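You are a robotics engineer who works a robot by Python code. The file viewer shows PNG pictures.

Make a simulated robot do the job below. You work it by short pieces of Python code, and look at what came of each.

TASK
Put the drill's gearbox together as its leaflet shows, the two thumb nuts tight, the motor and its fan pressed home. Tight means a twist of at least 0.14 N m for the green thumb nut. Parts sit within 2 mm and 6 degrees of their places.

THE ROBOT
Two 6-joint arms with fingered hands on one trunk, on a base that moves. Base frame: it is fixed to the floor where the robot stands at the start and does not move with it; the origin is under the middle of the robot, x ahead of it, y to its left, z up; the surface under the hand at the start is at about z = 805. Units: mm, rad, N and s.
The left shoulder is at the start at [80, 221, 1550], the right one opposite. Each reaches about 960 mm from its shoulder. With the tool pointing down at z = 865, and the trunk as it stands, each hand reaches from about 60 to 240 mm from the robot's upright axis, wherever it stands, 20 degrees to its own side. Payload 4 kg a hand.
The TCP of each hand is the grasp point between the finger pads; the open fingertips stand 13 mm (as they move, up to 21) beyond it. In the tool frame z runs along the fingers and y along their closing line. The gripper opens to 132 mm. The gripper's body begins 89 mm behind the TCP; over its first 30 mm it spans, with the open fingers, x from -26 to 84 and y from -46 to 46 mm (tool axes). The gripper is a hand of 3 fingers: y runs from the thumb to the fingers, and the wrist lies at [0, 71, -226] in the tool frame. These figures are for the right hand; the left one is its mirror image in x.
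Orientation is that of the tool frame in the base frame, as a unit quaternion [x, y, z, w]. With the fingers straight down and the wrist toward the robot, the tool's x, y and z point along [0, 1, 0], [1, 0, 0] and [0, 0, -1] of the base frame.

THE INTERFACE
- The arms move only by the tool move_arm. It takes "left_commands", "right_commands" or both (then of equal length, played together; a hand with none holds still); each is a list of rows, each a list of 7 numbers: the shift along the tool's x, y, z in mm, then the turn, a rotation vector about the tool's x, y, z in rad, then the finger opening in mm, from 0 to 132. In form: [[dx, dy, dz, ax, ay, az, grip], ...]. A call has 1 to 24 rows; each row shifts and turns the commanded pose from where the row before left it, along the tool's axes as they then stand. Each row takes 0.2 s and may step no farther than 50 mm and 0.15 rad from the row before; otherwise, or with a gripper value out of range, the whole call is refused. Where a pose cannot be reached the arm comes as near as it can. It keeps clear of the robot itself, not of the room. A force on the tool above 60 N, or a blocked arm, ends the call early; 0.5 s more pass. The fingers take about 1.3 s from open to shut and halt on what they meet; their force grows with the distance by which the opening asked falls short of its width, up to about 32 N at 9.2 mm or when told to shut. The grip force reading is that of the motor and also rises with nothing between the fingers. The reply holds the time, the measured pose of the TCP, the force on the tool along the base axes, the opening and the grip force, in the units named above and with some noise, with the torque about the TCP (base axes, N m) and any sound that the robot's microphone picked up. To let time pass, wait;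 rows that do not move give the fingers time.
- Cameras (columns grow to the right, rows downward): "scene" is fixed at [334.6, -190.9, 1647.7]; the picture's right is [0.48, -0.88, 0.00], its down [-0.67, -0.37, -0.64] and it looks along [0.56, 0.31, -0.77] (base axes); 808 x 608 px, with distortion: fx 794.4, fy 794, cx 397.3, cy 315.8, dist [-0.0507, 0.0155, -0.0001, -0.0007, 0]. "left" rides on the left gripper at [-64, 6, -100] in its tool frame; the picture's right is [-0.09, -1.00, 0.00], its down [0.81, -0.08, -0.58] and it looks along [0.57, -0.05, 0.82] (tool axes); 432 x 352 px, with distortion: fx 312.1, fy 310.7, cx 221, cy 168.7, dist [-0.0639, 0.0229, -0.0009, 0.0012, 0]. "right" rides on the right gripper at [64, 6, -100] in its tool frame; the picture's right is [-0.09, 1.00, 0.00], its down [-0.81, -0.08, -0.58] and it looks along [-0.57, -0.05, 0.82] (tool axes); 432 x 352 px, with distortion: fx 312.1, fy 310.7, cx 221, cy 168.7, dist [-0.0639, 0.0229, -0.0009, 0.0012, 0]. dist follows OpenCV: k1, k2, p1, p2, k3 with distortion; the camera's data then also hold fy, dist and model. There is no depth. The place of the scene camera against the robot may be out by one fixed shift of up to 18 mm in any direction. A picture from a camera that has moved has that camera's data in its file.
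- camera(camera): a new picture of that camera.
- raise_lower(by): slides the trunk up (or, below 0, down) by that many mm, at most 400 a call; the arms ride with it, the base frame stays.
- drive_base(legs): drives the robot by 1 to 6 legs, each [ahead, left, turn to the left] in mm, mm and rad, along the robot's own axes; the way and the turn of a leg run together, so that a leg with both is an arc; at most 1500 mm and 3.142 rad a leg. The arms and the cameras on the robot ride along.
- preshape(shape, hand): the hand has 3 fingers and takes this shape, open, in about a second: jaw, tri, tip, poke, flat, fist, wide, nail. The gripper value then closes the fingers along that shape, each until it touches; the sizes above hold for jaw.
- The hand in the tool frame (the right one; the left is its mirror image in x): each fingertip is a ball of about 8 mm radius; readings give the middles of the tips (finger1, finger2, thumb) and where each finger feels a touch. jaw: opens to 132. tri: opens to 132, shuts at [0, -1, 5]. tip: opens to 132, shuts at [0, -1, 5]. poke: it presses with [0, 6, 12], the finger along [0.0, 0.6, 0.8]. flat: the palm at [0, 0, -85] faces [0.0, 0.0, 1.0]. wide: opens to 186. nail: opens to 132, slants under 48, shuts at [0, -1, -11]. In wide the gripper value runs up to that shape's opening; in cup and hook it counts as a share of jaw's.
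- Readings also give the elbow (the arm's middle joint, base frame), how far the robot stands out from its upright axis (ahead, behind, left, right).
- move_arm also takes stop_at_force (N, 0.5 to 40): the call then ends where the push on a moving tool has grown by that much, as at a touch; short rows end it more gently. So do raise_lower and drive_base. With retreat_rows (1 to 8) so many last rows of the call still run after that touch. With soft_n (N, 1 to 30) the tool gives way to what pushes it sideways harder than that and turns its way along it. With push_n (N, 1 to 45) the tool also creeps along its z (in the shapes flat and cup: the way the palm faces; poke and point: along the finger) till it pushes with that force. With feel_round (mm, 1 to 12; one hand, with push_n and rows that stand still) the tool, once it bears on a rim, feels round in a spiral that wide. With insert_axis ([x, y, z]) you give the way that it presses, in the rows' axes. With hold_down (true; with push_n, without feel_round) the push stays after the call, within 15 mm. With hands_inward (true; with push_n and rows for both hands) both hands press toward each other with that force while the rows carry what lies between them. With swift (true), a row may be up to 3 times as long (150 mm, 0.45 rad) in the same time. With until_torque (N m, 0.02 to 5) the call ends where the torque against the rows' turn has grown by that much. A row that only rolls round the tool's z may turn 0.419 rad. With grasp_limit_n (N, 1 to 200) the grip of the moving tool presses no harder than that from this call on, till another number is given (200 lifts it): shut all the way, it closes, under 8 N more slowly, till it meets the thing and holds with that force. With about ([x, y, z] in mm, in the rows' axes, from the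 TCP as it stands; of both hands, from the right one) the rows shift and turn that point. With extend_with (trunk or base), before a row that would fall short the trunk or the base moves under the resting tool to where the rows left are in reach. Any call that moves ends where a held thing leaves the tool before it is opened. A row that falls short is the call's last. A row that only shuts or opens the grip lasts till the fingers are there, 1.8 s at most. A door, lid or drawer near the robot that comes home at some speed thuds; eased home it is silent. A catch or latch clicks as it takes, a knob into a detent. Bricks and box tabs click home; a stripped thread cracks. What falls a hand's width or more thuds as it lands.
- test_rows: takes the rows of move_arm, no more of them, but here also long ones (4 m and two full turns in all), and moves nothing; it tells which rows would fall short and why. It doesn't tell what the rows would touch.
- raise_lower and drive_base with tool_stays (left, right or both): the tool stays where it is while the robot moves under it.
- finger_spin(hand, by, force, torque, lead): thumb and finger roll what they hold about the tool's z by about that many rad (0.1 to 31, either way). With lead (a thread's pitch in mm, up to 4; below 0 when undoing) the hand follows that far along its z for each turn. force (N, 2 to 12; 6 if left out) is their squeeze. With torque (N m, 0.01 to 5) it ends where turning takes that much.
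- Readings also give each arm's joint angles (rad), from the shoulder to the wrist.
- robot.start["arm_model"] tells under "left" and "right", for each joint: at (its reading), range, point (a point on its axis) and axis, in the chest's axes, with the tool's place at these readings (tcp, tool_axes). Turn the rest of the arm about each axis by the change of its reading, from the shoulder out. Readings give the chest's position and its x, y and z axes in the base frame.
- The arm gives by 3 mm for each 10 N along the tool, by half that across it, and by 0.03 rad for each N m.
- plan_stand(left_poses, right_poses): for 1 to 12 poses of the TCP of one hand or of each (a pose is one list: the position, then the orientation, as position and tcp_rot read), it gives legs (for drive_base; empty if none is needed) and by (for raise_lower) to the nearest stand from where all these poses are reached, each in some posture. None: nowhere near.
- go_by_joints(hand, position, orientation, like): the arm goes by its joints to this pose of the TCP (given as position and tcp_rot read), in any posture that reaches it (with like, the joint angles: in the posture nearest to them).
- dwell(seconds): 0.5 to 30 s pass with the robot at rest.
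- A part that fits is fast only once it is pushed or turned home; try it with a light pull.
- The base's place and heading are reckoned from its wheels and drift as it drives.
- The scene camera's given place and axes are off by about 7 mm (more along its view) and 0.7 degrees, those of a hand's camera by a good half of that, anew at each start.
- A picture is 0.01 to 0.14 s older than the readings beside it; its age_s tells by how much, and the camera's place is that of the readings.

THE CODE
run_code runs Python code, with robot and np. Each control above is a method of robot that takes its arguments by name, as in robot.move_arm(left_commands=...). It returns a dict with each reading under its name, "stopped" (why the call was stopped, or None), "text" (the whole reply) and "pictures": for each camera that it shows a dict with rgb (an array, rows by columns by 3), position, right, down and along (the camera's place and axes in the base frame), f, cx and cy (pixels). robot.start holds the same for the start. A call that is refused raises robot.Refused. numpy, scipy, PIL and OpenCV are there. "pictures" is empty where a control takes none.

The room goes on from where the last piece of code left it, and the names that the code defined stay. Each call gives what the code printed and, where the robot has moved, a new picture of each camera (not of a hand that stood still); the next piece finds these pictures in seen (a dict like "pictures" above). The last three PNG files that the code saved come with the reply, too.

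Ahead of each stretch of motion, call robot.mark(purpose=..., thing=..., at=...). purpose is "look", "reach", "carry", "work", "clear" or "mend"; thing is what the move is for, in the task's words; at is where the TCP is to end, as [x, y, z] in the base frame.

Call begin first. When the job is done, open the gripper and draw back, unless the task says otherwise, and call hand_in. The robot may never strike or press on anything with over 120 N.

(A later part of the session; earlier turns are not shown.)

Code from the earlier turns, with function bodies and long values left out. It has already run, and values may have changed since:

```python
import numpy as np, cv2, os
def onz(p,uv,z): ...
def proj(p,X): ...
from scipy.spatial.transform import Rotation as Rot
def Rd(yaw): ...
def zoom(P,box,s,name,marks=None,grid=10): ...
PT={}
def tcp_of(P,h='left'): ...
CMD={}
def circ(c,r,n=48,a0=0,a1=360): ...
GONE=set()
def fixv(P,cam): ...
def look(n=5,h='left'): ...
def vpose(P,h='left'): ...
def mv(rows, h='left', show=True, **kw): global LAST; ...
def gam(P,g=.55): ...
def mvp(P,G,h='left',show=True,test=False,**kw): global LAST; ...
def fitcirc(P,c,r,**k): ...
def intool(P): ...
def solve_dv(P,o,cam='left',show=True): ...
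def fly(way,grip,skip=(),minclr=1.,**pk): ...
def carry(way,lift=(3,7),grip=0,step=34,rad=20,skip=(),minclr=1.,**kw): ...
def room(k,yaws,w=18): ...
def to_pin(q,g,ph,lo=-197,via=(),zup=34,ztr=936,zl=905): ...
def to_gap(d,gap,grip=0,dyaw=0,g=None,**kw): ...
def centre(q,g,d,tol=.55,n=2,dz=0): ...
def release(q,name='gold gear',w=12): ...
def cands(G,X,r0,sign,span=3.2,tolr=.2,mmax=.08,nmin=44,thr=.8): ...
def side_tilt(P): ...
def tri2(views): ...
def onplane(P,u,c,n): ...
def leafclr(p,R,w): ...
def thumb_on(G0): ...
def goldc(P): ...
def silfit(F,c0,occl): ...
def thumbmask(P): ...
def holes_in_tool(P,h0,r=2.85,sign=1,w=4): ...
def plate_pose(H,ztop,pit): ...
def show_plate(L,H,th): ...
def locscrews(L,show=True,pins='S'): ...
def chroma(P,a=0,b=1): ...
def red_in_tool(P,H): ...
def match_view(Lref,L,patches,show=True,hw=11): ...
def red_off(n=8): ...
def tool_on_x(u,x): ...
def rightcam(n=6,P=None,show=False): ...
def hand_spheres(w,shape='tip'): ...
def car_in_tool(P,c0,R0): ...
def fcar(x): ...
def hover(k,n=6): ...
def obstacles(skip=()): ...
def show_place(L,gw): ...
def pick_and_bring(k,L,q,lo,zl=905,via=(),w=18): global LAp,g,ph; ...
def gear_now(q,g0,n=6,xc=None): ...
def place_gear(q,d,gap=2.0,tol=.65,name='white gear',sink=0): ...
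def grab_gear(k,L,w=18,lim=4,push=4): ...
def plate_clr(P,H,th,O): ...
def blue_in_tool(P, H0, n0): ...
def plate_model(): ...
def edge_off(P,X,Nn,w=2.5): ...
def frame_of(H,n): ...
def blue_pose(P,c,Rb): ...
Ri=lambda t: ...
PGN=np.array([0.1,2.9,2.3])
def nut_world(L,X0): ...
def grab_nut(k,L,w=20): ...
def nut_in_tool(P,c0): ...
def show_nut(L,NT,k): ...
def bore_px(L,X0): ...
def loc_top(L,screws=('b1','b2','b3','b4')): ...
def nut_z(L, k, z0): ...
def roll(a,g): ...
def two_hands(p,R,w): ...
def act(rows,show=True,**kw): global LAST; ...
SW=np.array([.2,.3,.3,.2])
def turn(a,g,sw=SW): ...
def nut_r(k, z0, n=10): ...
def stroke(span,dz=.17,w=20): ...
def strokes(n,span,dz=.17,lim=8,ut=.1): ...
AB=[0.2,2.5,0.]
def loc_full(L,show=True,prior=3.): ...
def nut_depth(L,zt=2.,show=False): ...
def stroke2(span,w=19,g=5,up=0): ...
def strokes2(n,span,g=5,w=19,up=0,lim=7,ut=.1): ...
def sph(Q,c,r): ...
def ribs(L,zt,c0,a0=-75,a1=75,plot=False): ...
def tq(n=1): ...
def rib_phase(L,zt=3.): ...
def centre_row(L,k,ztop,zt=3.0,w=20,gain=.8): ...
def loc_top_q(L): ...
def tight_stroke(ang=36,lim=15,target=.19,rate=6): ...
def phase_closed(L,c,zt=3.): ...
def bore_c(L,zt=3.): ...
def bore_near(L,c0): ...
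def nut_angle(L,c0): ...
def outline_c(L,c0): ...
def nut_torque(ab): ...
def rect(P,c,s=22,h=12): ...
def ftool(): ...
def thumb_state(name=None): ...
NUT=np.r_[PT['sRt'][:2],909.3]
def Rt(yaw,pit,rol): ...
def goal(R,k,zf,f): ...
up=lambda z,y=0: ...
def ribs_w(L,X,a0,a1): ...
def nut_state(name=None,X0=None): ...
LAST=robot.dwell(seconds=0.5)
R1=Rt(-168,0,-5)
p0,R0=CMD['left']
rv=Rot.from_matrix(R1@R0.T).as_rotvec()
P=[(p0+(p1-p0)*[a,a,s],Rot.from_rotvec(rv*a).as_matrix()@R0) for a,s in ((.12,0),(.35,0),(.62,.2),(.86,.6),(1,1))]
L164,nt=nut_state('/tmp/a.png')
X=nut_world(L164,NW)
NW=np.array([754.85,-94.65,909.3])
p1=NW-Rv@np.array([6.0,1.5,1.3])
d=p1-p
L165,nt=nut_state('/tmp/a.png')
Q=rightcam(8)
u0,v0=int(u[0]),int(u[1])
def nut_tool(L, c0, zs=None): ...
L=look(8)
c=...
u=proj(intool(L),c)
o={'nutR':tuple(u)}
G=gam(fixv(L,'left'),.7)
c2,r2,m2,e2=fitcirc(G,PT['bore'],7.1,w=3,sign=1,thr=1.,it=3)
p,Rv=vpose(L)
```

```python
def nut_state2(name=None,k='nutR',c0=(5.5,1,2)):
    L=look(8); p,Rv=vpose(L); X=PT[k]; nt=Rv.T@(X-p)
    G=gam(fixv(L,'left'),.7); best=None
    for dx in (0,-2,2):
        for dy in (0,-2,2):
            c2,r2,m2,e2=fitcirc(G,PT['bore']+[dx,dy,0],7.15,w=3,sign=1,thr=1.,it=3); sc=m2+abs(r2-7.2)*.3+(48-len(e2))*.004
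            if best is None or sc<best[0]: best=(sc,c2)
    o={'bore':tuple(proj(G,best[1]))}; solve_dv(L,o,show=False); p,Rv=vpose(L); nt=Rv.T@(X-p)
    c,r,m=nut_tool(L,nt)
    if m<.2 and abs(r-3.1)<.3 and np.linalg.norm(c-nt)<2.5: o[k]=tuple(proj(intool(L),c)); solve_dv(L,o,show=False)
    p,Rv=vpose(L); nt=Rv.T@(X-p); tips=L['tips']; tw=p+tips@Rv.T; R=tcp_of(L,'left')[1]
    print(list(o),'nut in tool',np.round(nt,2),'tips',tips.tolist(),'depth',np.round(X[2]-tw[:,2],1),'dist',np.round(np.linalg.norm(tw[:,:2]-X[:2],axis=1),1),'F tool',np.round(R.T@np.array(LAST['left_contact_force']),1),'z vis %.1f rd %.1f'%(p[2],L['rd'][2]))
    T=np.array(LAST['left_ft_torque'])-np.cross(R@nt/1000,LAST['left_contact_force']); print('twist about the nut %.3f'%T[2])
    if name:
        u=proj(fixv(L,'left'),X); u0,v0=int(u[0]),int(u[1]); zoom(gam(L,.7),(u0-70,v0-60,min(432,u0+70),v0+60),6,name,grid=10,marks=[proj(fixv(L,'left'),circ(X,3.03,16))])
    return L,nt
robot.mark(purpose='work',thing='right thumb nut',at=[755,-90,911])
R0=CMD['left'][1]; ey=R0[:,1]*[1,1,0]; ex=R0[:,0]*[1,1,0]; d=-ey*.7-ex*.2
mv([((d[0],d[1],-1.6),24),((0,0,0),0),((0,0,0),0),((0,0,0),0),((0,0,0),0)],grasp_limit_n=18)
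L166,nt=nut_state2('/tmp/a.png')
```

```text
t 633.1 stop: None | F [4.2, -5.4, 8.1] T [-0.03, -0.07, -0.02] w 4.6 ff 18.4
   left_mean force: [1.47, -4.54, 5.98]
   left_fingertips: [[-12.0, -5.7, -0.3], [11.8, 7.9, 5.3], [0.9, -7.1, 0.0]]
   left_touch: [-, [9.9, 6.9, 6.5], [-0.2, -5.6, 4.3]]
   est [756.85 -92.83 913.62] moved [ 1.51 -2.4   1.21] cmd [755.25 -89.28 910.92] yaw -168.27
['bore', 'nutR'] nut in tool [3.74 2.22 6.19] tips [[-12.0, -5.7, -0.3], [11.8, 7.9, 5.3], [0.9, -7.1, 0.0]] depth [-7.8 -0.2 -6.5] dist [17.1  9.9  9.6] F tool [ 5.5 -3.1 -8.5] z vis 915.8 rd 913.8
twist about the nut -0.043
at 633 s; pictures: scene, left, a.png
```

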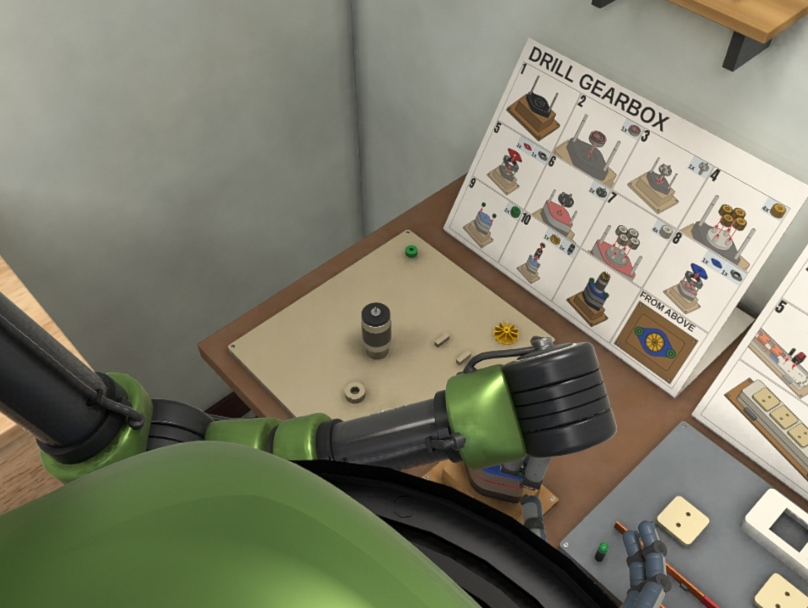

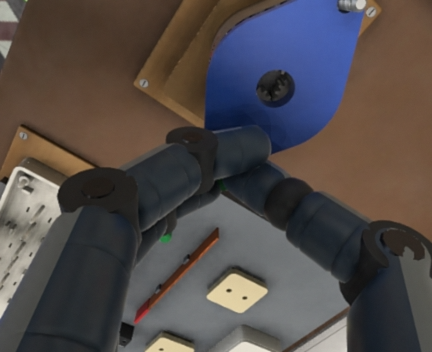

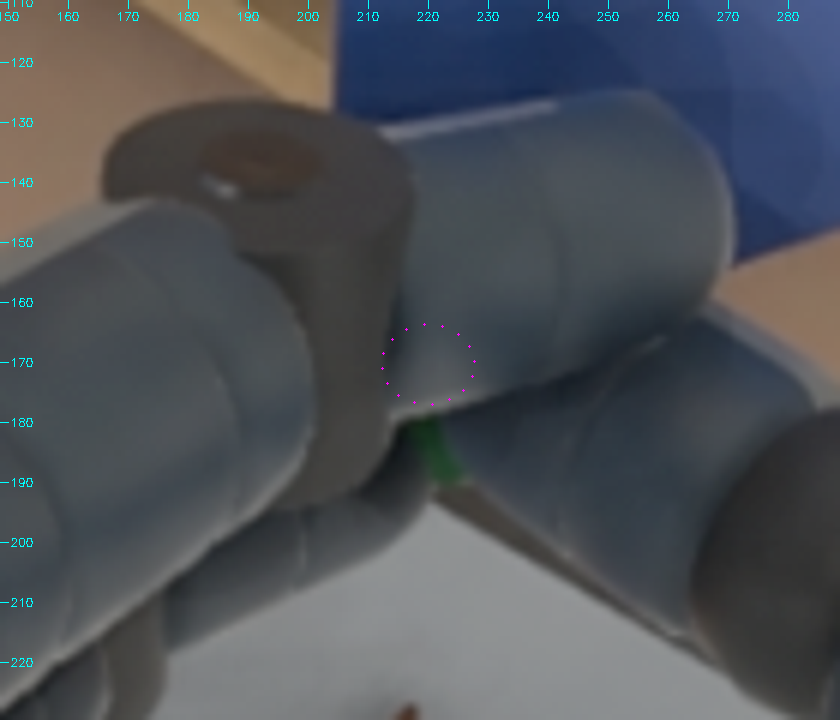

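```python
robot.mark(purpose='clear',thing='right thumb nut',at=[757,-91,928])
mv([((0,0,6),0),((0,0,6),8),((0,0,4),20),((0,0,1),20)],grasp_limit_n=3)
L167,nt=nut_state2('/tmp/a.png'); X=nut_world(L167,NW); print(ribs_w(L167,X,170,330), ribs_w(L167,X,190,320))
print(PGN,AB,PT['nutA'],GONE)
```

```text
t 634.6 stop: None | F [-0.2, -0.2, -0.3] T [0.02, 0.02, -0.01] w 20.4 ff 0.1
   left_fingertips: [[-11.5, 15.2, 5.1], [11.1, 18.6, 4.6], [0.2, -18.2, 3.3]]
   est [754.97 -90.61 927.67] moved [-1.88  2.22 14.05] cmd [755.25 -89.28 927.92] yaw -168.27
['bore', 'nutR'] nut in tool [ 7.68  1.1  18.48] tips [[-11.5, 15.2, 5.1], [11.1, 18.6, 4.6], [0.2, -18.2, 3.3]] depth [-14.9 -13.5 -15.8] dist [22.9 18.1 20.2] F tool [0.2 0.2 0.3] z vis 928.4 rd 928.1
twist about the nut -0.009
  nut [754.81 -94.44 909.3 ] [ 3.12  0.08 48.  ]
(0.087, 24.5, 107) (0.097, 23.1, 87)
[0.1 2.9 2.3] [0.2, 2.5, 0.0] [1054.69  194.95  821.43] {'ringB', 'bear', 'red', 'g1', 'w1', 'nutB', 'w4', 'ringA', 'g2', 'g3', 'g4', 'w3', 'w2', 'blue', 'silver', 'dark'}
at 635 s; pictures: scene, left, a.png
```

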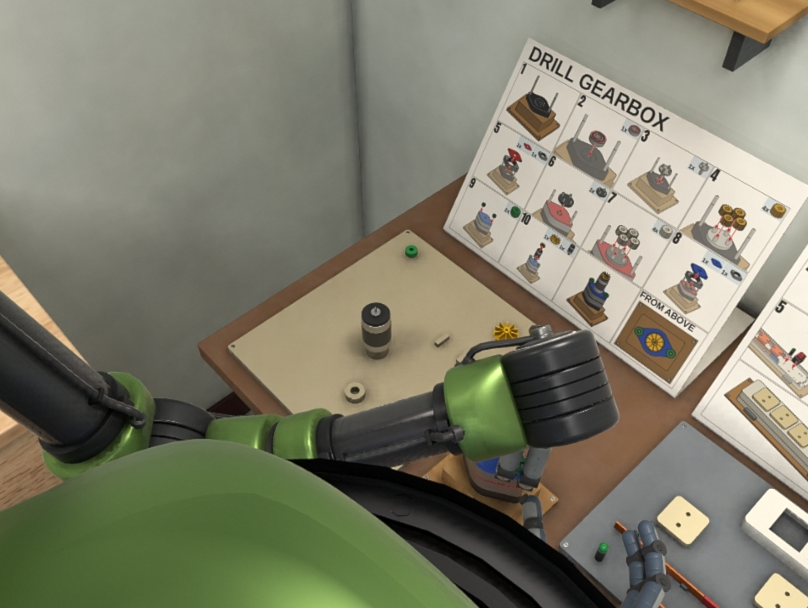

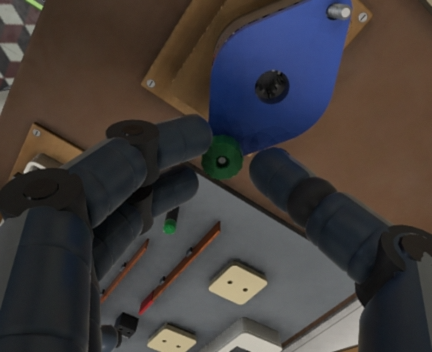

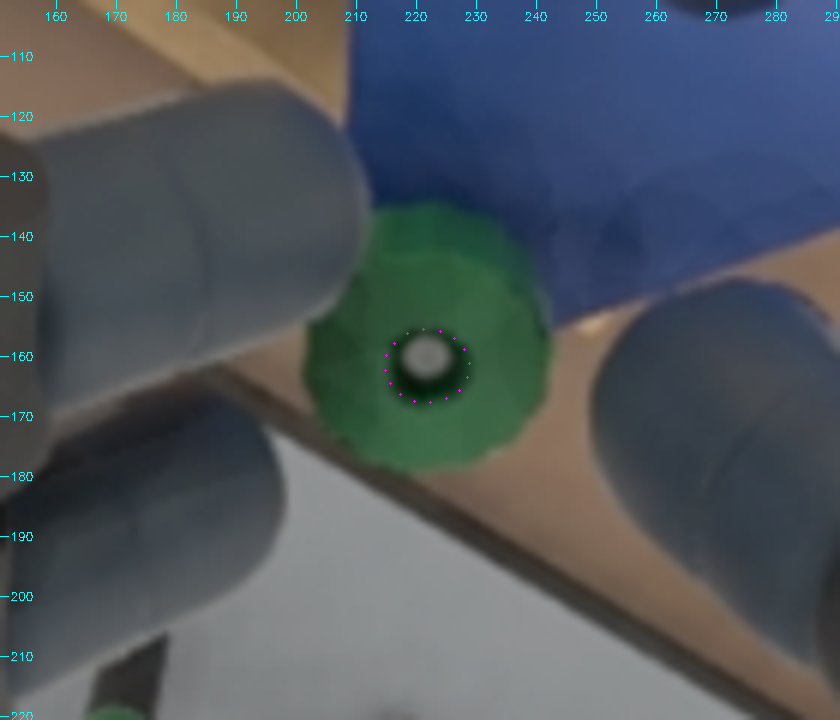

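```python
R1=Rd(-140); hov=PT['nutA']-R1@PGN+[0,0,24]; print(hov)
robot.mark(purpose='reach',thing='second thumb nut',at=[float(x) for x in PT['nutA']-R1@PGN])
p0=CMD['left'][0]
fly([(p0+[25,18,20],Rt(-166,0,-3)),(np.r_[hov[:2]+[-60,-50],925],-146),(hov+[0,0,18],-140),(hov,-140)],20,skip=('nutA',),step=38,rad=40)
L168=look(8); X=nut_world(L168,PT['nutA']); print(leafclr(*CMD['left'],20) if 'leafclr' in globals() and 0 else '')
F=fixv(L168,'left'); u=proj(F,X); u0,v0=int(u[0]),int(u[1]); zoom(gam(F,.8),(u0-70,v0-60,u0+70,v0+60),6,'/tmp/a.png',grid=10,marks=[proj(F,circ(X,3.03,16)),proj(F,circ(X,8.6,32))])
```

```text
[1056.85  196.89  847.73]
rows 15 min clearance (13.8, 'stud')
t 638.6 stop: None | F [-0.7, 1.1, -0.4] T [-0.01, 0.01, 0.03] w 19.6 ff 0.0
   left_fingertips: [[-12.2, 16.9, 5.2], [11.1, 18.6, 4.6], [0.5, -19.0, 4.3]]
tcp [1057.27  196.77  846.56] yaw -140.06 tilt [0.05 0.22] | cmd [1056.85  196.89  847.73] -140.00
  nut [1055.04  194.33  821.43] [ 2.99  0.07 48.  ]
at 639 s; pictures: scene, left, a.png
```

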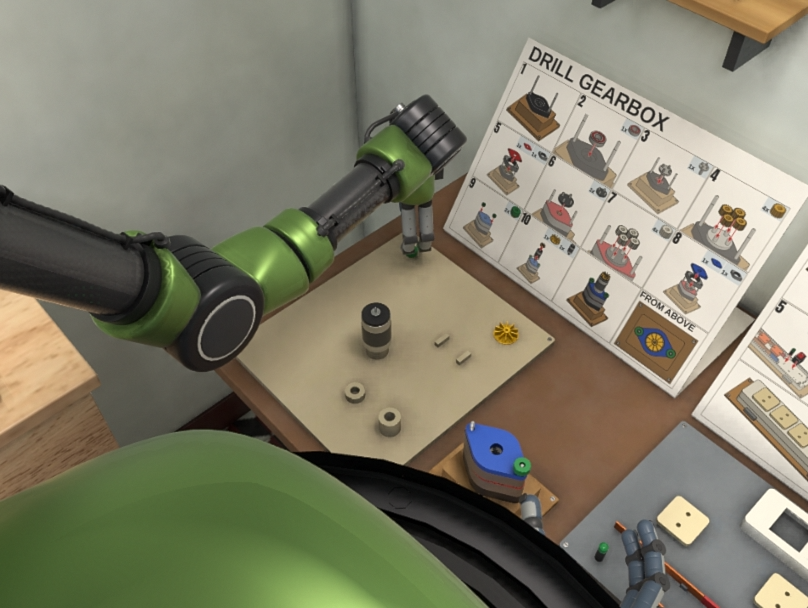

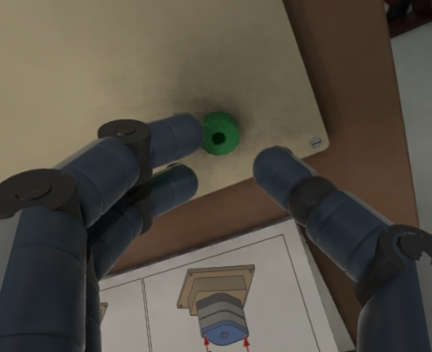

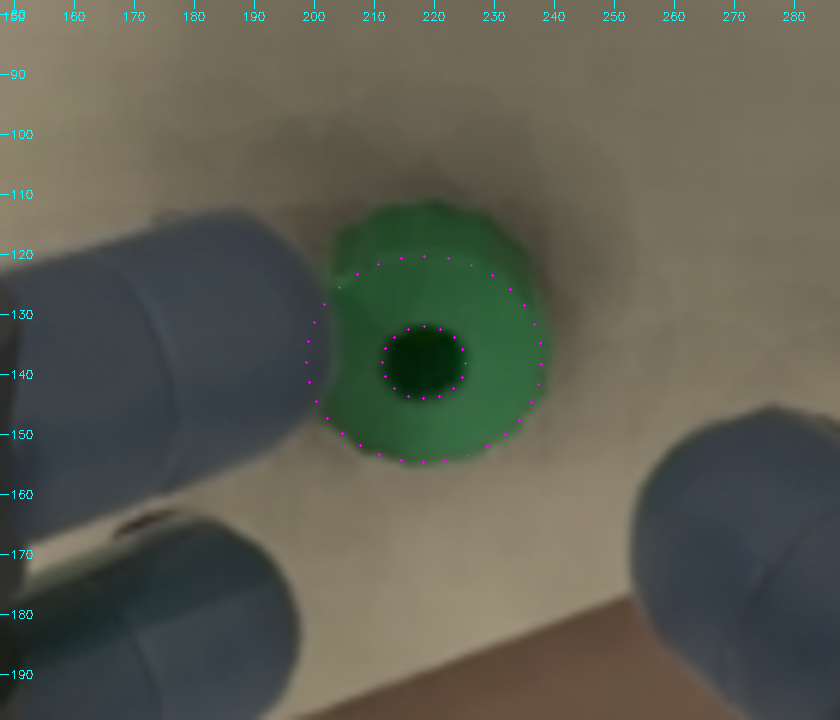

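```python
L169=grab_nut('nutA',L168); NT=nut_in_tool(L169,PGN)
T=intool(L169); zoom(gam(L169,.8),(150,110,290,230),6,'/tmp/a.png',grid=10,marks=[proj(T,circ(NT,3.03,16)),proj(T,circ(NT,8.6,32))])
```

```text
nut [1055.04  194.33  821.43] [ 2.99  0.07 48.  ]
to go [ -0.04  -0.58 -23.89]
z 824.1744004259974 [None, [11.4, 16.9, 14.0], [0.3, -20.1, 15.0]]
t 641.9 stop: None | F [0.7, 0.6, 4.5] T [-0.04, -0.02, 0.0] w 9.5 ff 4.9
   left_mean force: [0.5, 0.11, 3.4]
   left_fingertips: [[-12.1, 13.0, 4.9], [12.3, 10.7, 4.4], [0.1, -12.9, 3.7]]
   left_touch: [[-7.5, 9.6, 7.3], [9.3, 9.3, 9.5], [-0.3, -8.4, 7.0]]
   est [1056.89  195.03  824.06] moved [-0.47  0.12 -0.11] cmd [1056.89  195.03  824.06] yaw -140.16
  nut in tool [-1.2   1.91  2.3 ] [ 2.86  0.08 48.  ]
at 642 s; pictures: scene, left, a.png
```

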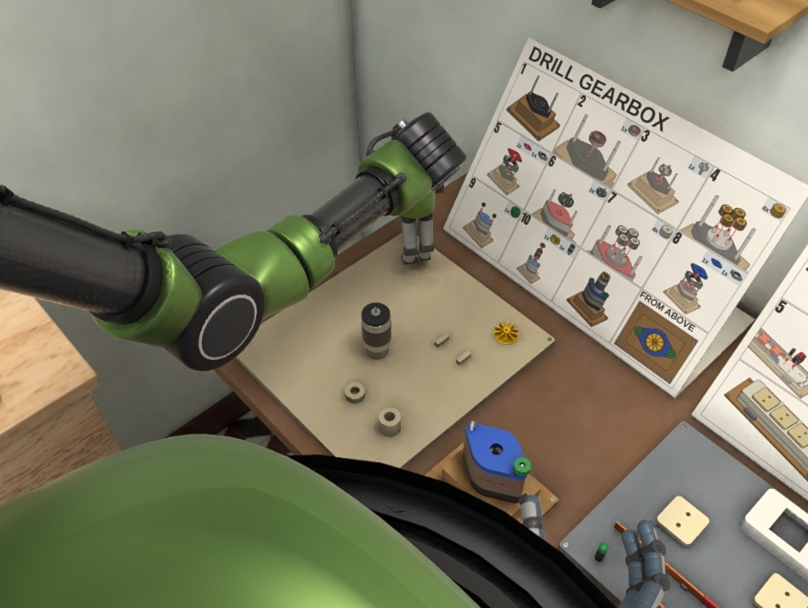

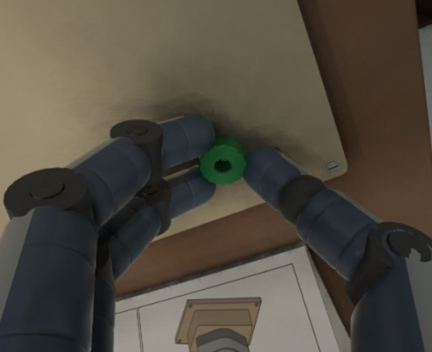

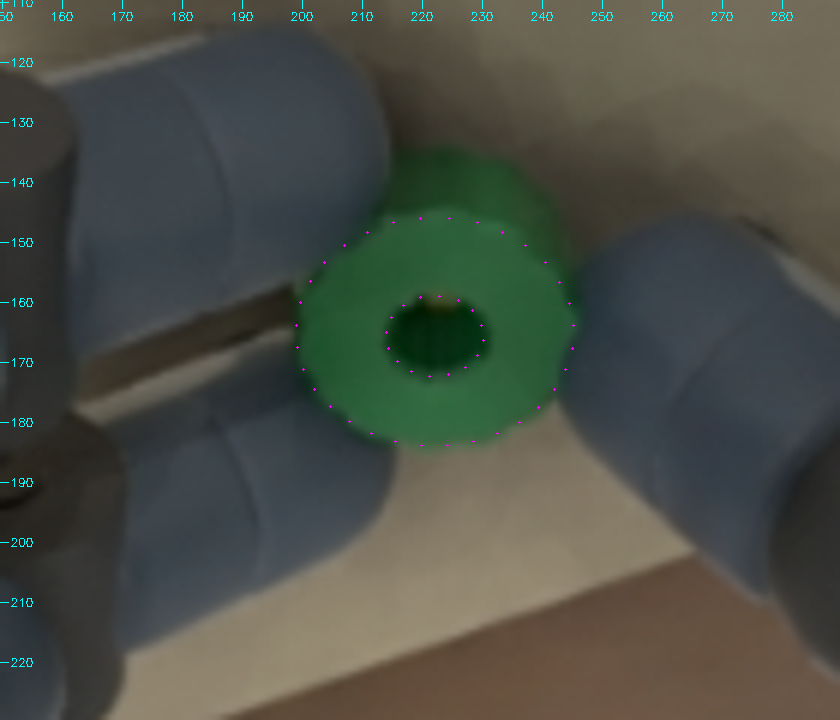

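```python
GONE.add('nutA'); c=outline_c(L169,NT); print(c)
NT=np.array([-.9,1.9,2.3]); R1=Rd(-172); tgt=PT['sLt']+[0,0,12+5]-R1@NT+[1.0,-1.0,0]; print(tgt)
robot.mark(purpose='carry',thing='second thumb nut',at=[float(x) for x in tgt-[0,0,11]])
p0=CMD['left'][0]
carry([(p0+[-40,-35,85],Rd(-144)),(np.r_[tgt[:2]+[45,35],945],Rd(-166)),(tgt+[0,0,9],R1),(tgt,R1)],step=36,rad=30)
L170=look(8); loc_top(L170); NT=nut_in_tool(L170,NT); print(outline_c(L170,NT)); e=show_nut(L170,NT,'sLt')
```

```text
[-1.1   1.83  2.3 ]
[780.81 -29.03 926.7 ]
rows 16 min clr (10.7, 'stud')
t 645.7 stop: None | F [-1.3, 0.3, -0.2] T [-0.01, 0.03, -0.01] w 9.6 ff 5.0
   left_fingertips: [[-12.1, 13.0, 4.9], [12.4, 10.4, 5.1], [0.1, -12.9, 3.7]]
   left_touch: [[-6.8, 9.4, 5.5], [6.6, 7.8, 5.4], [-1.3, -5.8, 3.1]]
   est [780.21 -29.6  926.4 ] moved [-276.68 -224.63  102.34] cmd [780.81 -29.03 926.7 ] yaw -172.10 tilt [0.16 0.32]
  bore [767.72 -60.55 895.9 ] 6.8 0.44 35
  bore(gray) [766.03 -60.46 895.9 ] 5.13 0.2 37
  bore [768.17 -60.95 895.9 ] 6.98 0.44 34
  bore(gray) [766.05 -60.71 895.9 ] 5.08 0.22 39
loc ['bore', 'b2'] dv-prior [ 0.56 -0.62 -0.82] [-0.    0.09  0.04] res 1.06 tcp [780.76 -30.22 925.58]
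  nut in tool [-0.97  2.72  2.3 ] [ 2.92  0.06 48.  ]
[-0.74  2.91  2.3 ]
nut bottom minus stud top [ 0.14 -2.22  3.88]
at 646 s; pictures: scene, left, a.png, b.png
```

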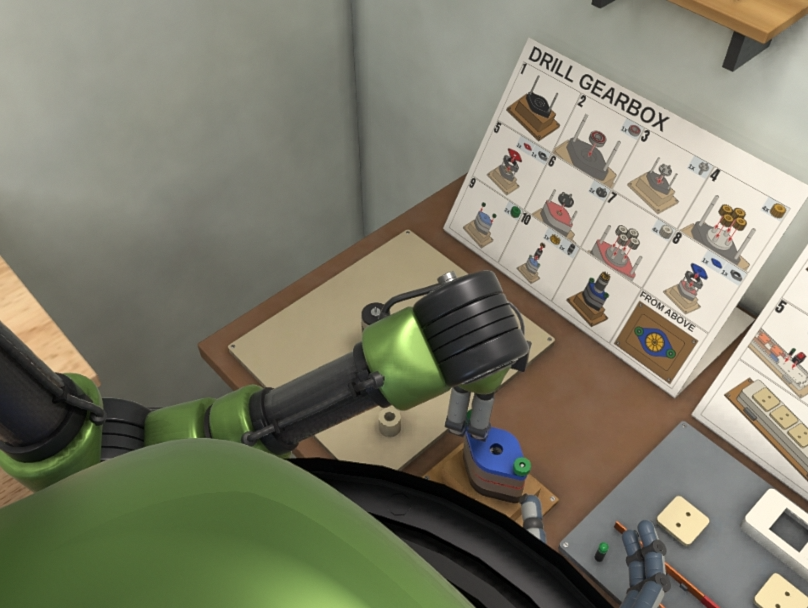

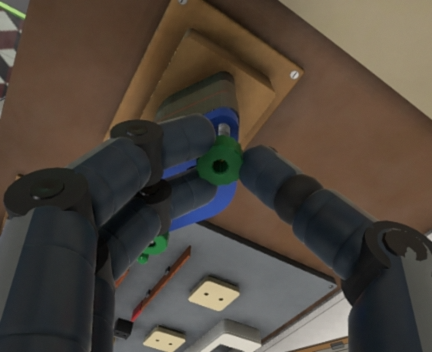

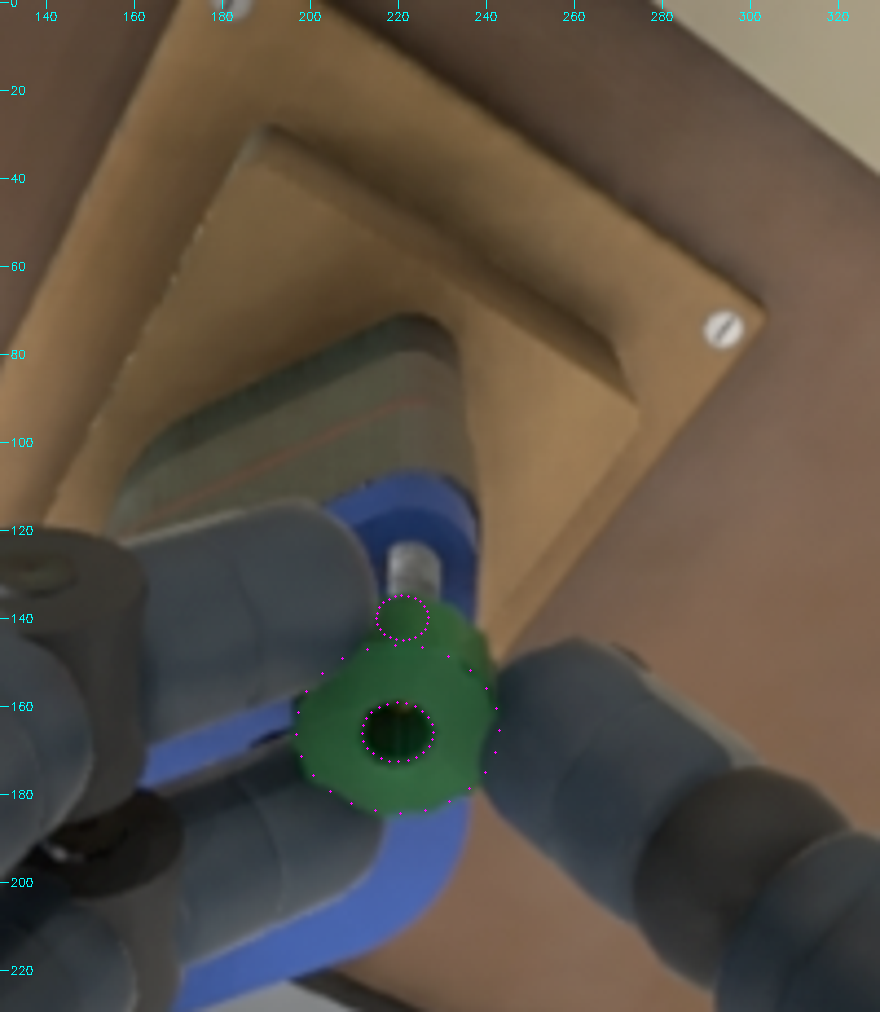

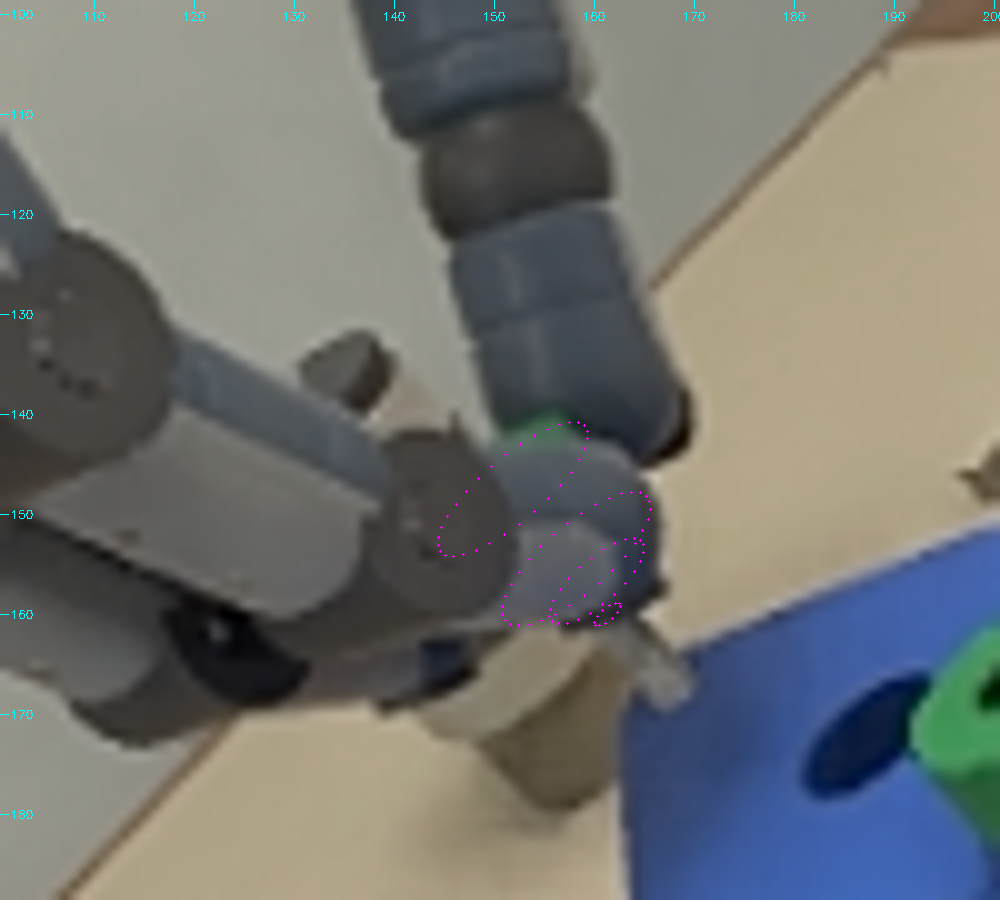

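```python
L=L170; G=gam(fixv(L,'left'),.7)
c,r,m,e=fitcirc(G,PT['b2'],2.85,w=2.5,sign=-1,thr=1.5,it=3); ub2=proj(G,c); print(ub2,r,m)
PT['sLb']=np.r_[PT['sLt'][:2],896.1]
solve_dv(L,{'b2':tuple(ub2)}); F=fixv(L,'left')
zoom(gam(F,.8),(195,100,255,160),15,'/tmp/a.png',marks=[proj(F,circ(PT['sLb'],2.5,24)),proj(F,circ(PT['sLt'],2.5,24))],grid=5)
print('stud foot from pixel',onz(F,(223.5,127.3),896.1))
p,Rv=vpose(L); print('tcp',p,'nut',p+Rv@NT)
# stud top in earlier pictures
for P in (L164,L167):
    Fp=fixv(P,'left'); cc,r,m,e=fitcirc(gam(Fp,.9),PT['sLt'],1.9,w=2.5,sign=-1,thr=1.5,it=3); print(cc,r,m,len(e))
Fp=fixv(L167,'left'); u=proj(Fp,PT['sLt']); zoom(gam(Fp,.9),(int(u[0])-35,0,int(u[0])+25,45),15,'/tmp/b.png',marks=[proj(Fp,circ(PT['sLb'],2.5,24)),proj(Fp,circ(PT['sLt'],2.,24))],grid=5)
```

```text
[294.03  74.51] 2.862548100315172 0.032805534573139505
loc ['b2'] dv-prior [-0.63 -0.3  -0.11] [-0.01  0.02 -0.01] res 0.06 tcp [779.58 -29.9  926.29]
stud foot from pixel [777.85 -27.13 896.1 ]
tcp [779.58 -29.9  926.29] nut [776.76 -29.3  923.99]
[777.82 -26.41 907.4 ] 1.4967566619695862 0.01673978271510934 48
[777.71 -26.14 907.4 ] 2.1356525639993413 0.22209970139675317 44
at 646 s; pictures: a.png, b.png
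```

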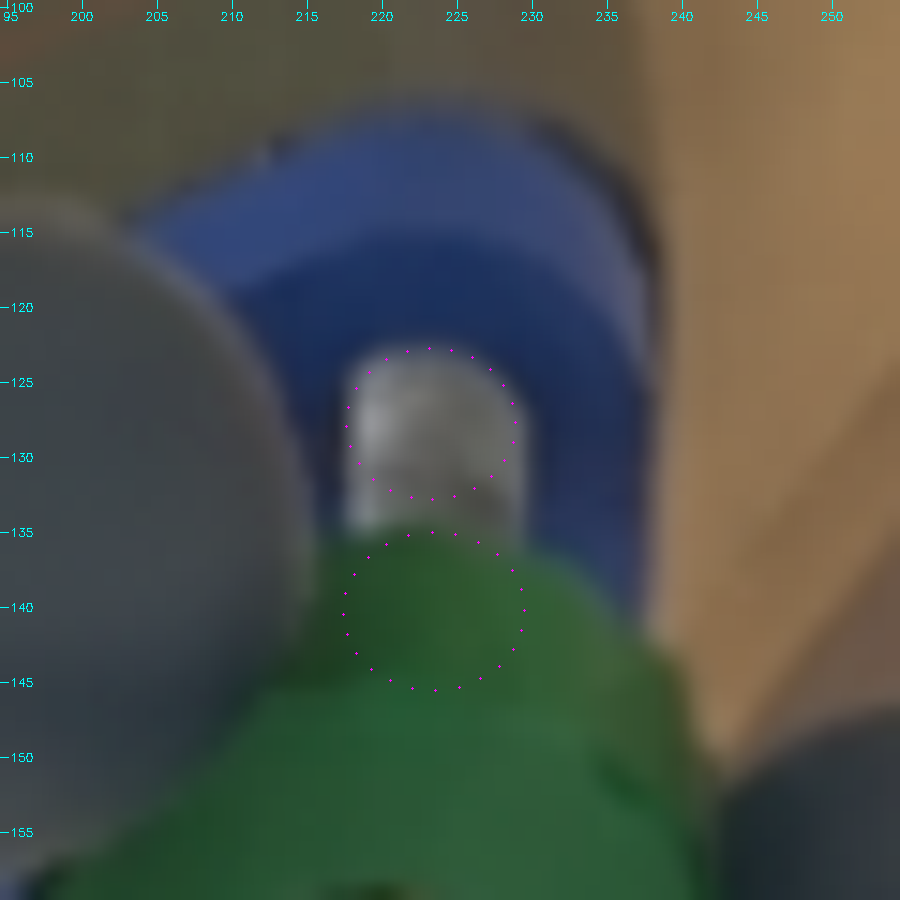

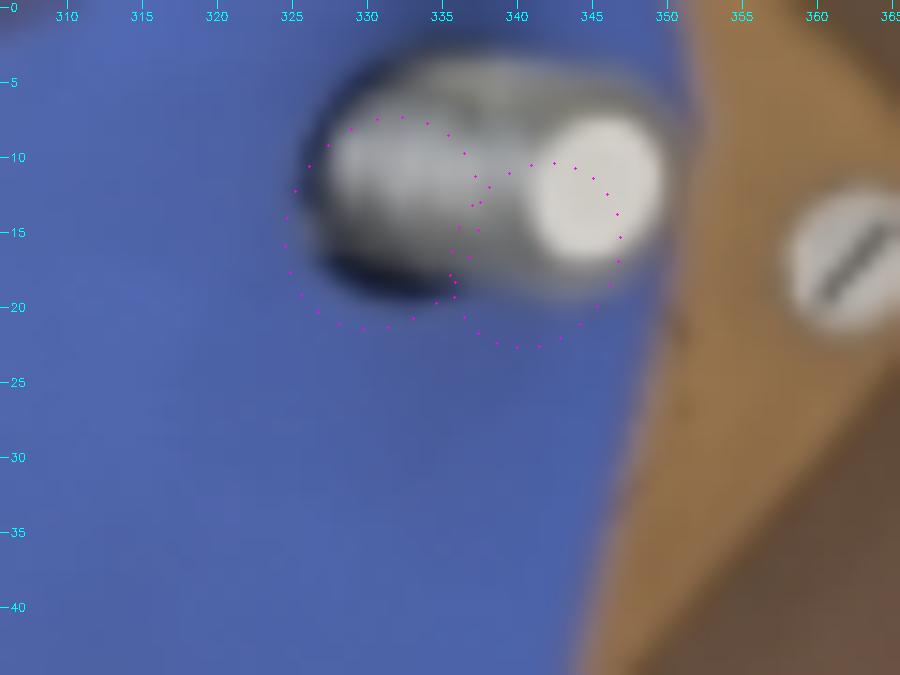

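```python
mv([((1.0,2.2,-1.5),0),((0,0,-2),0),((0,0,-2.5),0),((0,0,-2.5),0),((0,0,-2),0),((0,0,-1.5),0),((0,0,-1),0)],stop_at_force=2)
L=L171=look(8); G=gam(fixv(L,'left'),.7)
c,r,m,e=fitcirc(G,PT['b2'],2.85,w=2.5,sign=-1,thr=1.5,it=3); solve_dv(L,{'b2':tuple(proj(G,c))}); NT2=nut_in_tool(L,NT); print(outline_c(L,NT2)); e=show_nut(L,NT2,'sLt')
```

```text
t 647.6 stop: stopped in row 7 (left hand): the force on the tool changed by as much as was asked; the commanded pose now lies on the row's line, as far along as the tool got | F [-1.0, -1.0, -0.6] T [0.0, 0.03, -0.02] w 8.3 ff 4.8
   left_fingertips: [[-12.1, 13.0, 4.9], [11.2, 11.0, 4.4], [0.1, -12.9, 3.7]]
   left_touch: [[-7.0, 8.7, 5.0], [5.2, 7.6, 5.4], [-0.9, -5.5, 3.3]]
   stopped in row 7 (left hand): the force on the tool changed by as much as was asked; the commanded pose now lies on the row's line, as far along as the tool got
   est [781.83 -28.42 915.32] moved [  1.62   1.18 -11.08] cmd [781.83 -28.42 915.32] yaw -172.11
loc ['b2'] dv-prior [-1.    0.47 -0.41] [ 0.01  0.03 -0.  ] res 0.07 tcp [780.83 -27.95 914.91]
  nut in tool [-0.66  2.94  2.3 ] [ 3.13  0.08 48.  ]
[-0.91  3.19  2.3 ]
nut bottom minus stud top [ 0.03 -0.28 -6.79]
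at 648 s; pictures: scene, left, a.png, b.png
```

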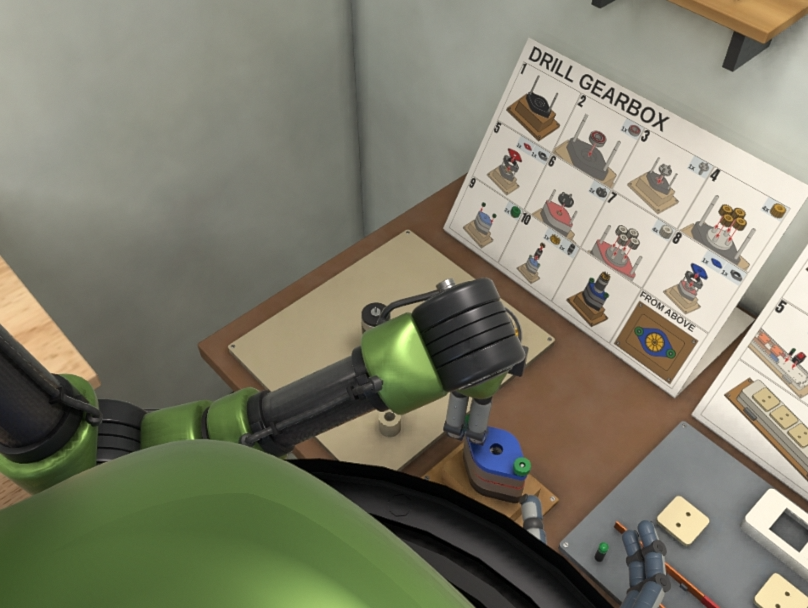

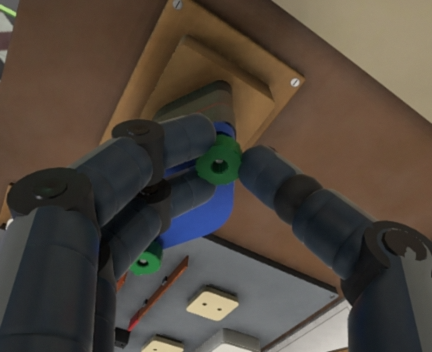

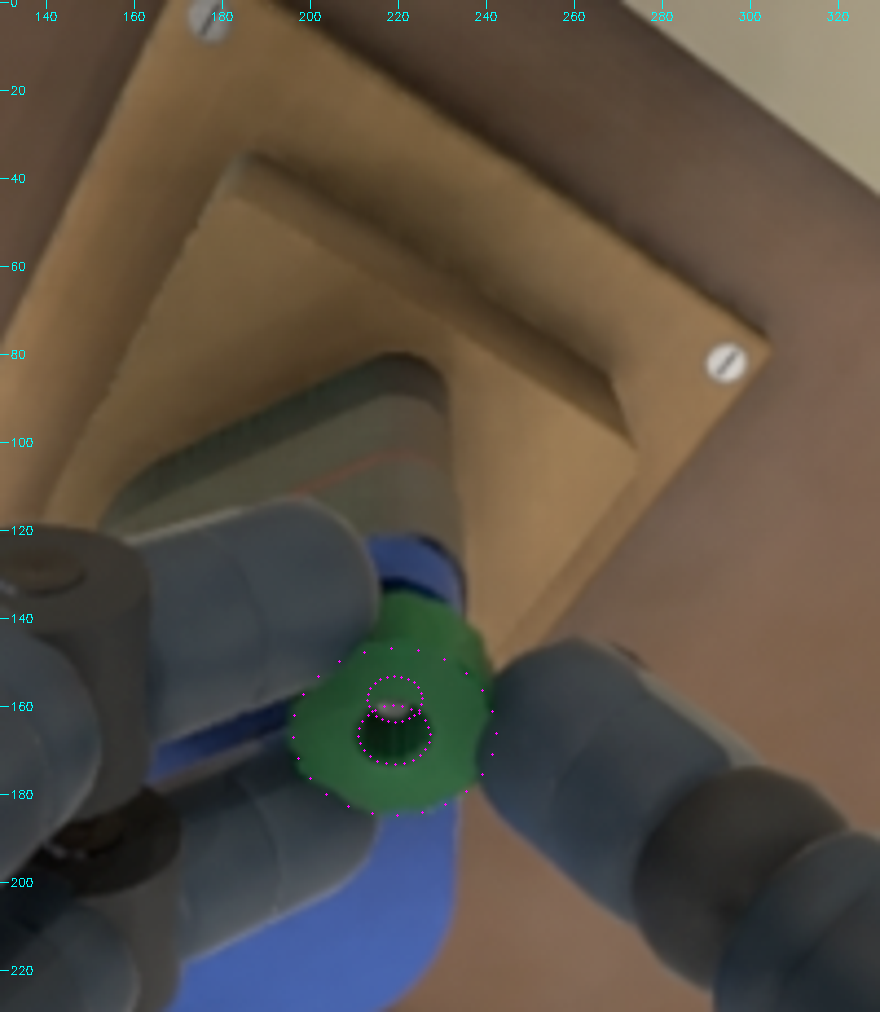

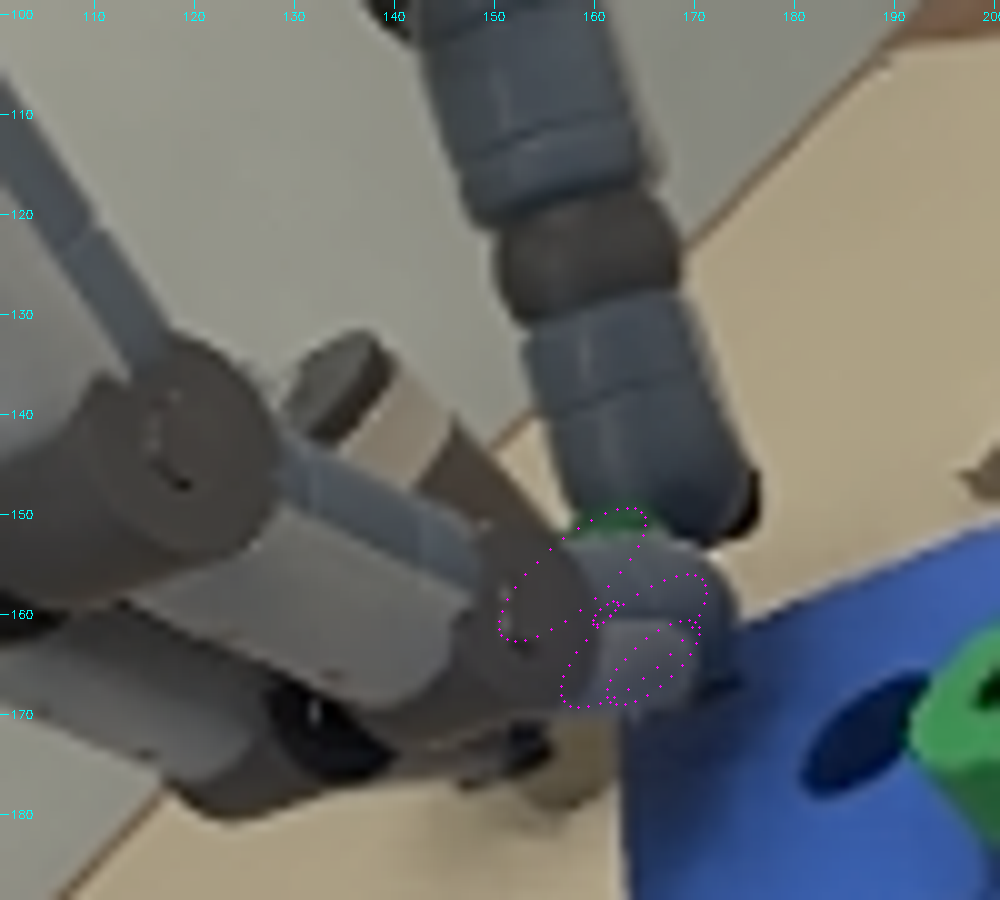

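```python
print(SW)
AB=[-0.3,2.7,0.0]
for rows in (turn(37,0), turn(37,0)+stroke2(72,19,5,0), turn(40,0)+stroke2(78,19,5,0)):
    t=robot.test_rows(left_commands=[[float(x) for x in r] for r in rows])['text']; print(t[:300])
```

```text
[0.2 0.3 0.3 0.2]
every row is in reach
left fingertips at the last pose, as now bent (base frame): [[776.0, -10.0, 911.0], [767.0, -32.0, 911.0], [793.0, -33.0, 912.0]]
every row is in reach
left fingertips at the last pose, as now bent (base frame): [[776.0, -10.0, 911.0], [767.0, -32.0, 911.0], [793.0, -33.0, 912.0]]
every row is in reach
left fingertips at the last pose, as now bent (base frame): [[777.0, -9.0, 911.0], [766.0, -31.0, 911.0], [793.0, -33.0, 912.0]]
at 648 s; pictures: scene
```

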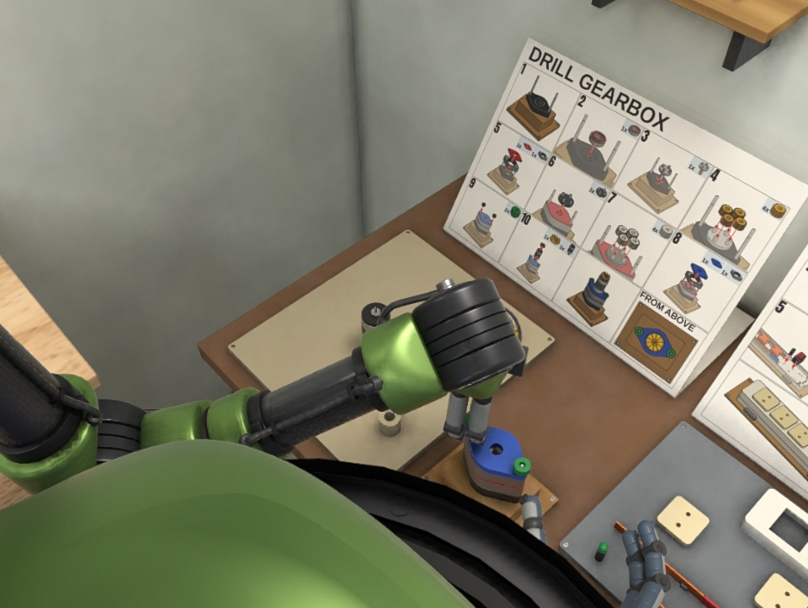

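```python
robot.mark(purpose='work',thing='second thumb nut',at=[780,-28,913])
act(turn(40,0),about=AB,push_n=2,grasp_limit_n=6)
def sinkcheck(z0):
    L=look(8); G=gam(fixv(L,'left'),.7); o={}
    for k in ('b1','b2','b3','b4'):
        uu=proj(G,PT[k])
        if not(8<uu[0]<424 and 8<uu[1]<344): continue
        c,r,m,e=fitcirc(G,PT[k],2.85,w=2.5,sign=-1,thr=1.5,it=3)
        if len(e)>=44 and m<.1 and abs(r-2.85)<.2: o[k]=tuple(proj(G,c))
    if o: solve_dv(L,o,show=False)
    z=nut_z(L,'sLt',z0); p,Rv=vpose(L); print(list(o),'tcp',p,'nut in tool',np.round(Rv.T@(np.r_[PT['sLt'][:2],z]-p),2))
    u=proj(fixv(L,'left'),np.r_[PT['sLt'][:2],z]); u0,v0=int(u[0]),int(u[1]); zoom(gam(L,.7),(u0-50,v0-45,u0+50,v0+45),8,'/tmp/a.png',grid=10)
    return L,z
L172,z=sinkcheck(912.5)
if not LAST['stopped'] and np.abs(LAST['left_contact_force']).max()<6:
    ok=strokes2(4,76,g=5,w=19,up=-.15,lim=7)
    L173,z=sinkcheck(z-.6)
```

```text
t 649.1 stop: None | F [-2.7, -1.1, 4.3] T [0.02, 0.06, 0.06] w 8.0 ff 6.2
   left_fingertips: [[-12.1, 13.0, 4.9], [12.2, 9.8, 5.1], [0.1, -12.9, 3.7]]
   left_touch: [[-8.4, 8.1, 5.3], [5.1, 8.0, 4.9], [-0.8, -5.5, 3.5]]
   est [780.89 -29.69 914.78] yaw -211.9 tilt [0.03 0.02]
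  nut top z 911.86 res [0.28 0.  ] [ 2.97  0.12 48.  ]
['b1', 'b2'] tcp [780.07 -28.99 914.29] nut in tool [-0.15  2.76  2.43]
t 657.8 F [-1.9, -0.3, 0.5] T [-0.02, 0.02, 0.0] w 9.2 ff 5.5 z 912.3 yaw -211.9 None [[-12.0, 10.9, 5.1], [12.3, 10.2, 5.0], [-0.6, -12.4, 3.3]] [[-7.1, 7.7, 4.9], [5.5, 9.2, 4.9], [-1.0, -5.9, 3.4]] []
t 666.0 F [-2.3, -1.2, -0.2] T [-0.03, 0.04, 0.05] w 11.4 ff 7.2 z 912.3 yaw -212.0 None [[-12.5, 13.4, 5.6], [11.9, 11.9, 4.3], [-0.1, -14.0, 2.6]] [[-7.8, 7.6, 4.0], [6.8, 8.4, 4.8], [0.0, -6.4, 2.9]] []
  nut top z 911.43 res [0.64 0.  ] [ 2.92  0.12 43.  ]
['b1', 'b2'] tcp [780.34 -28.63 912.29] nut in tool [0.31 2.8  0.85]
at 666 s; pictures: scene, left, a.png
```

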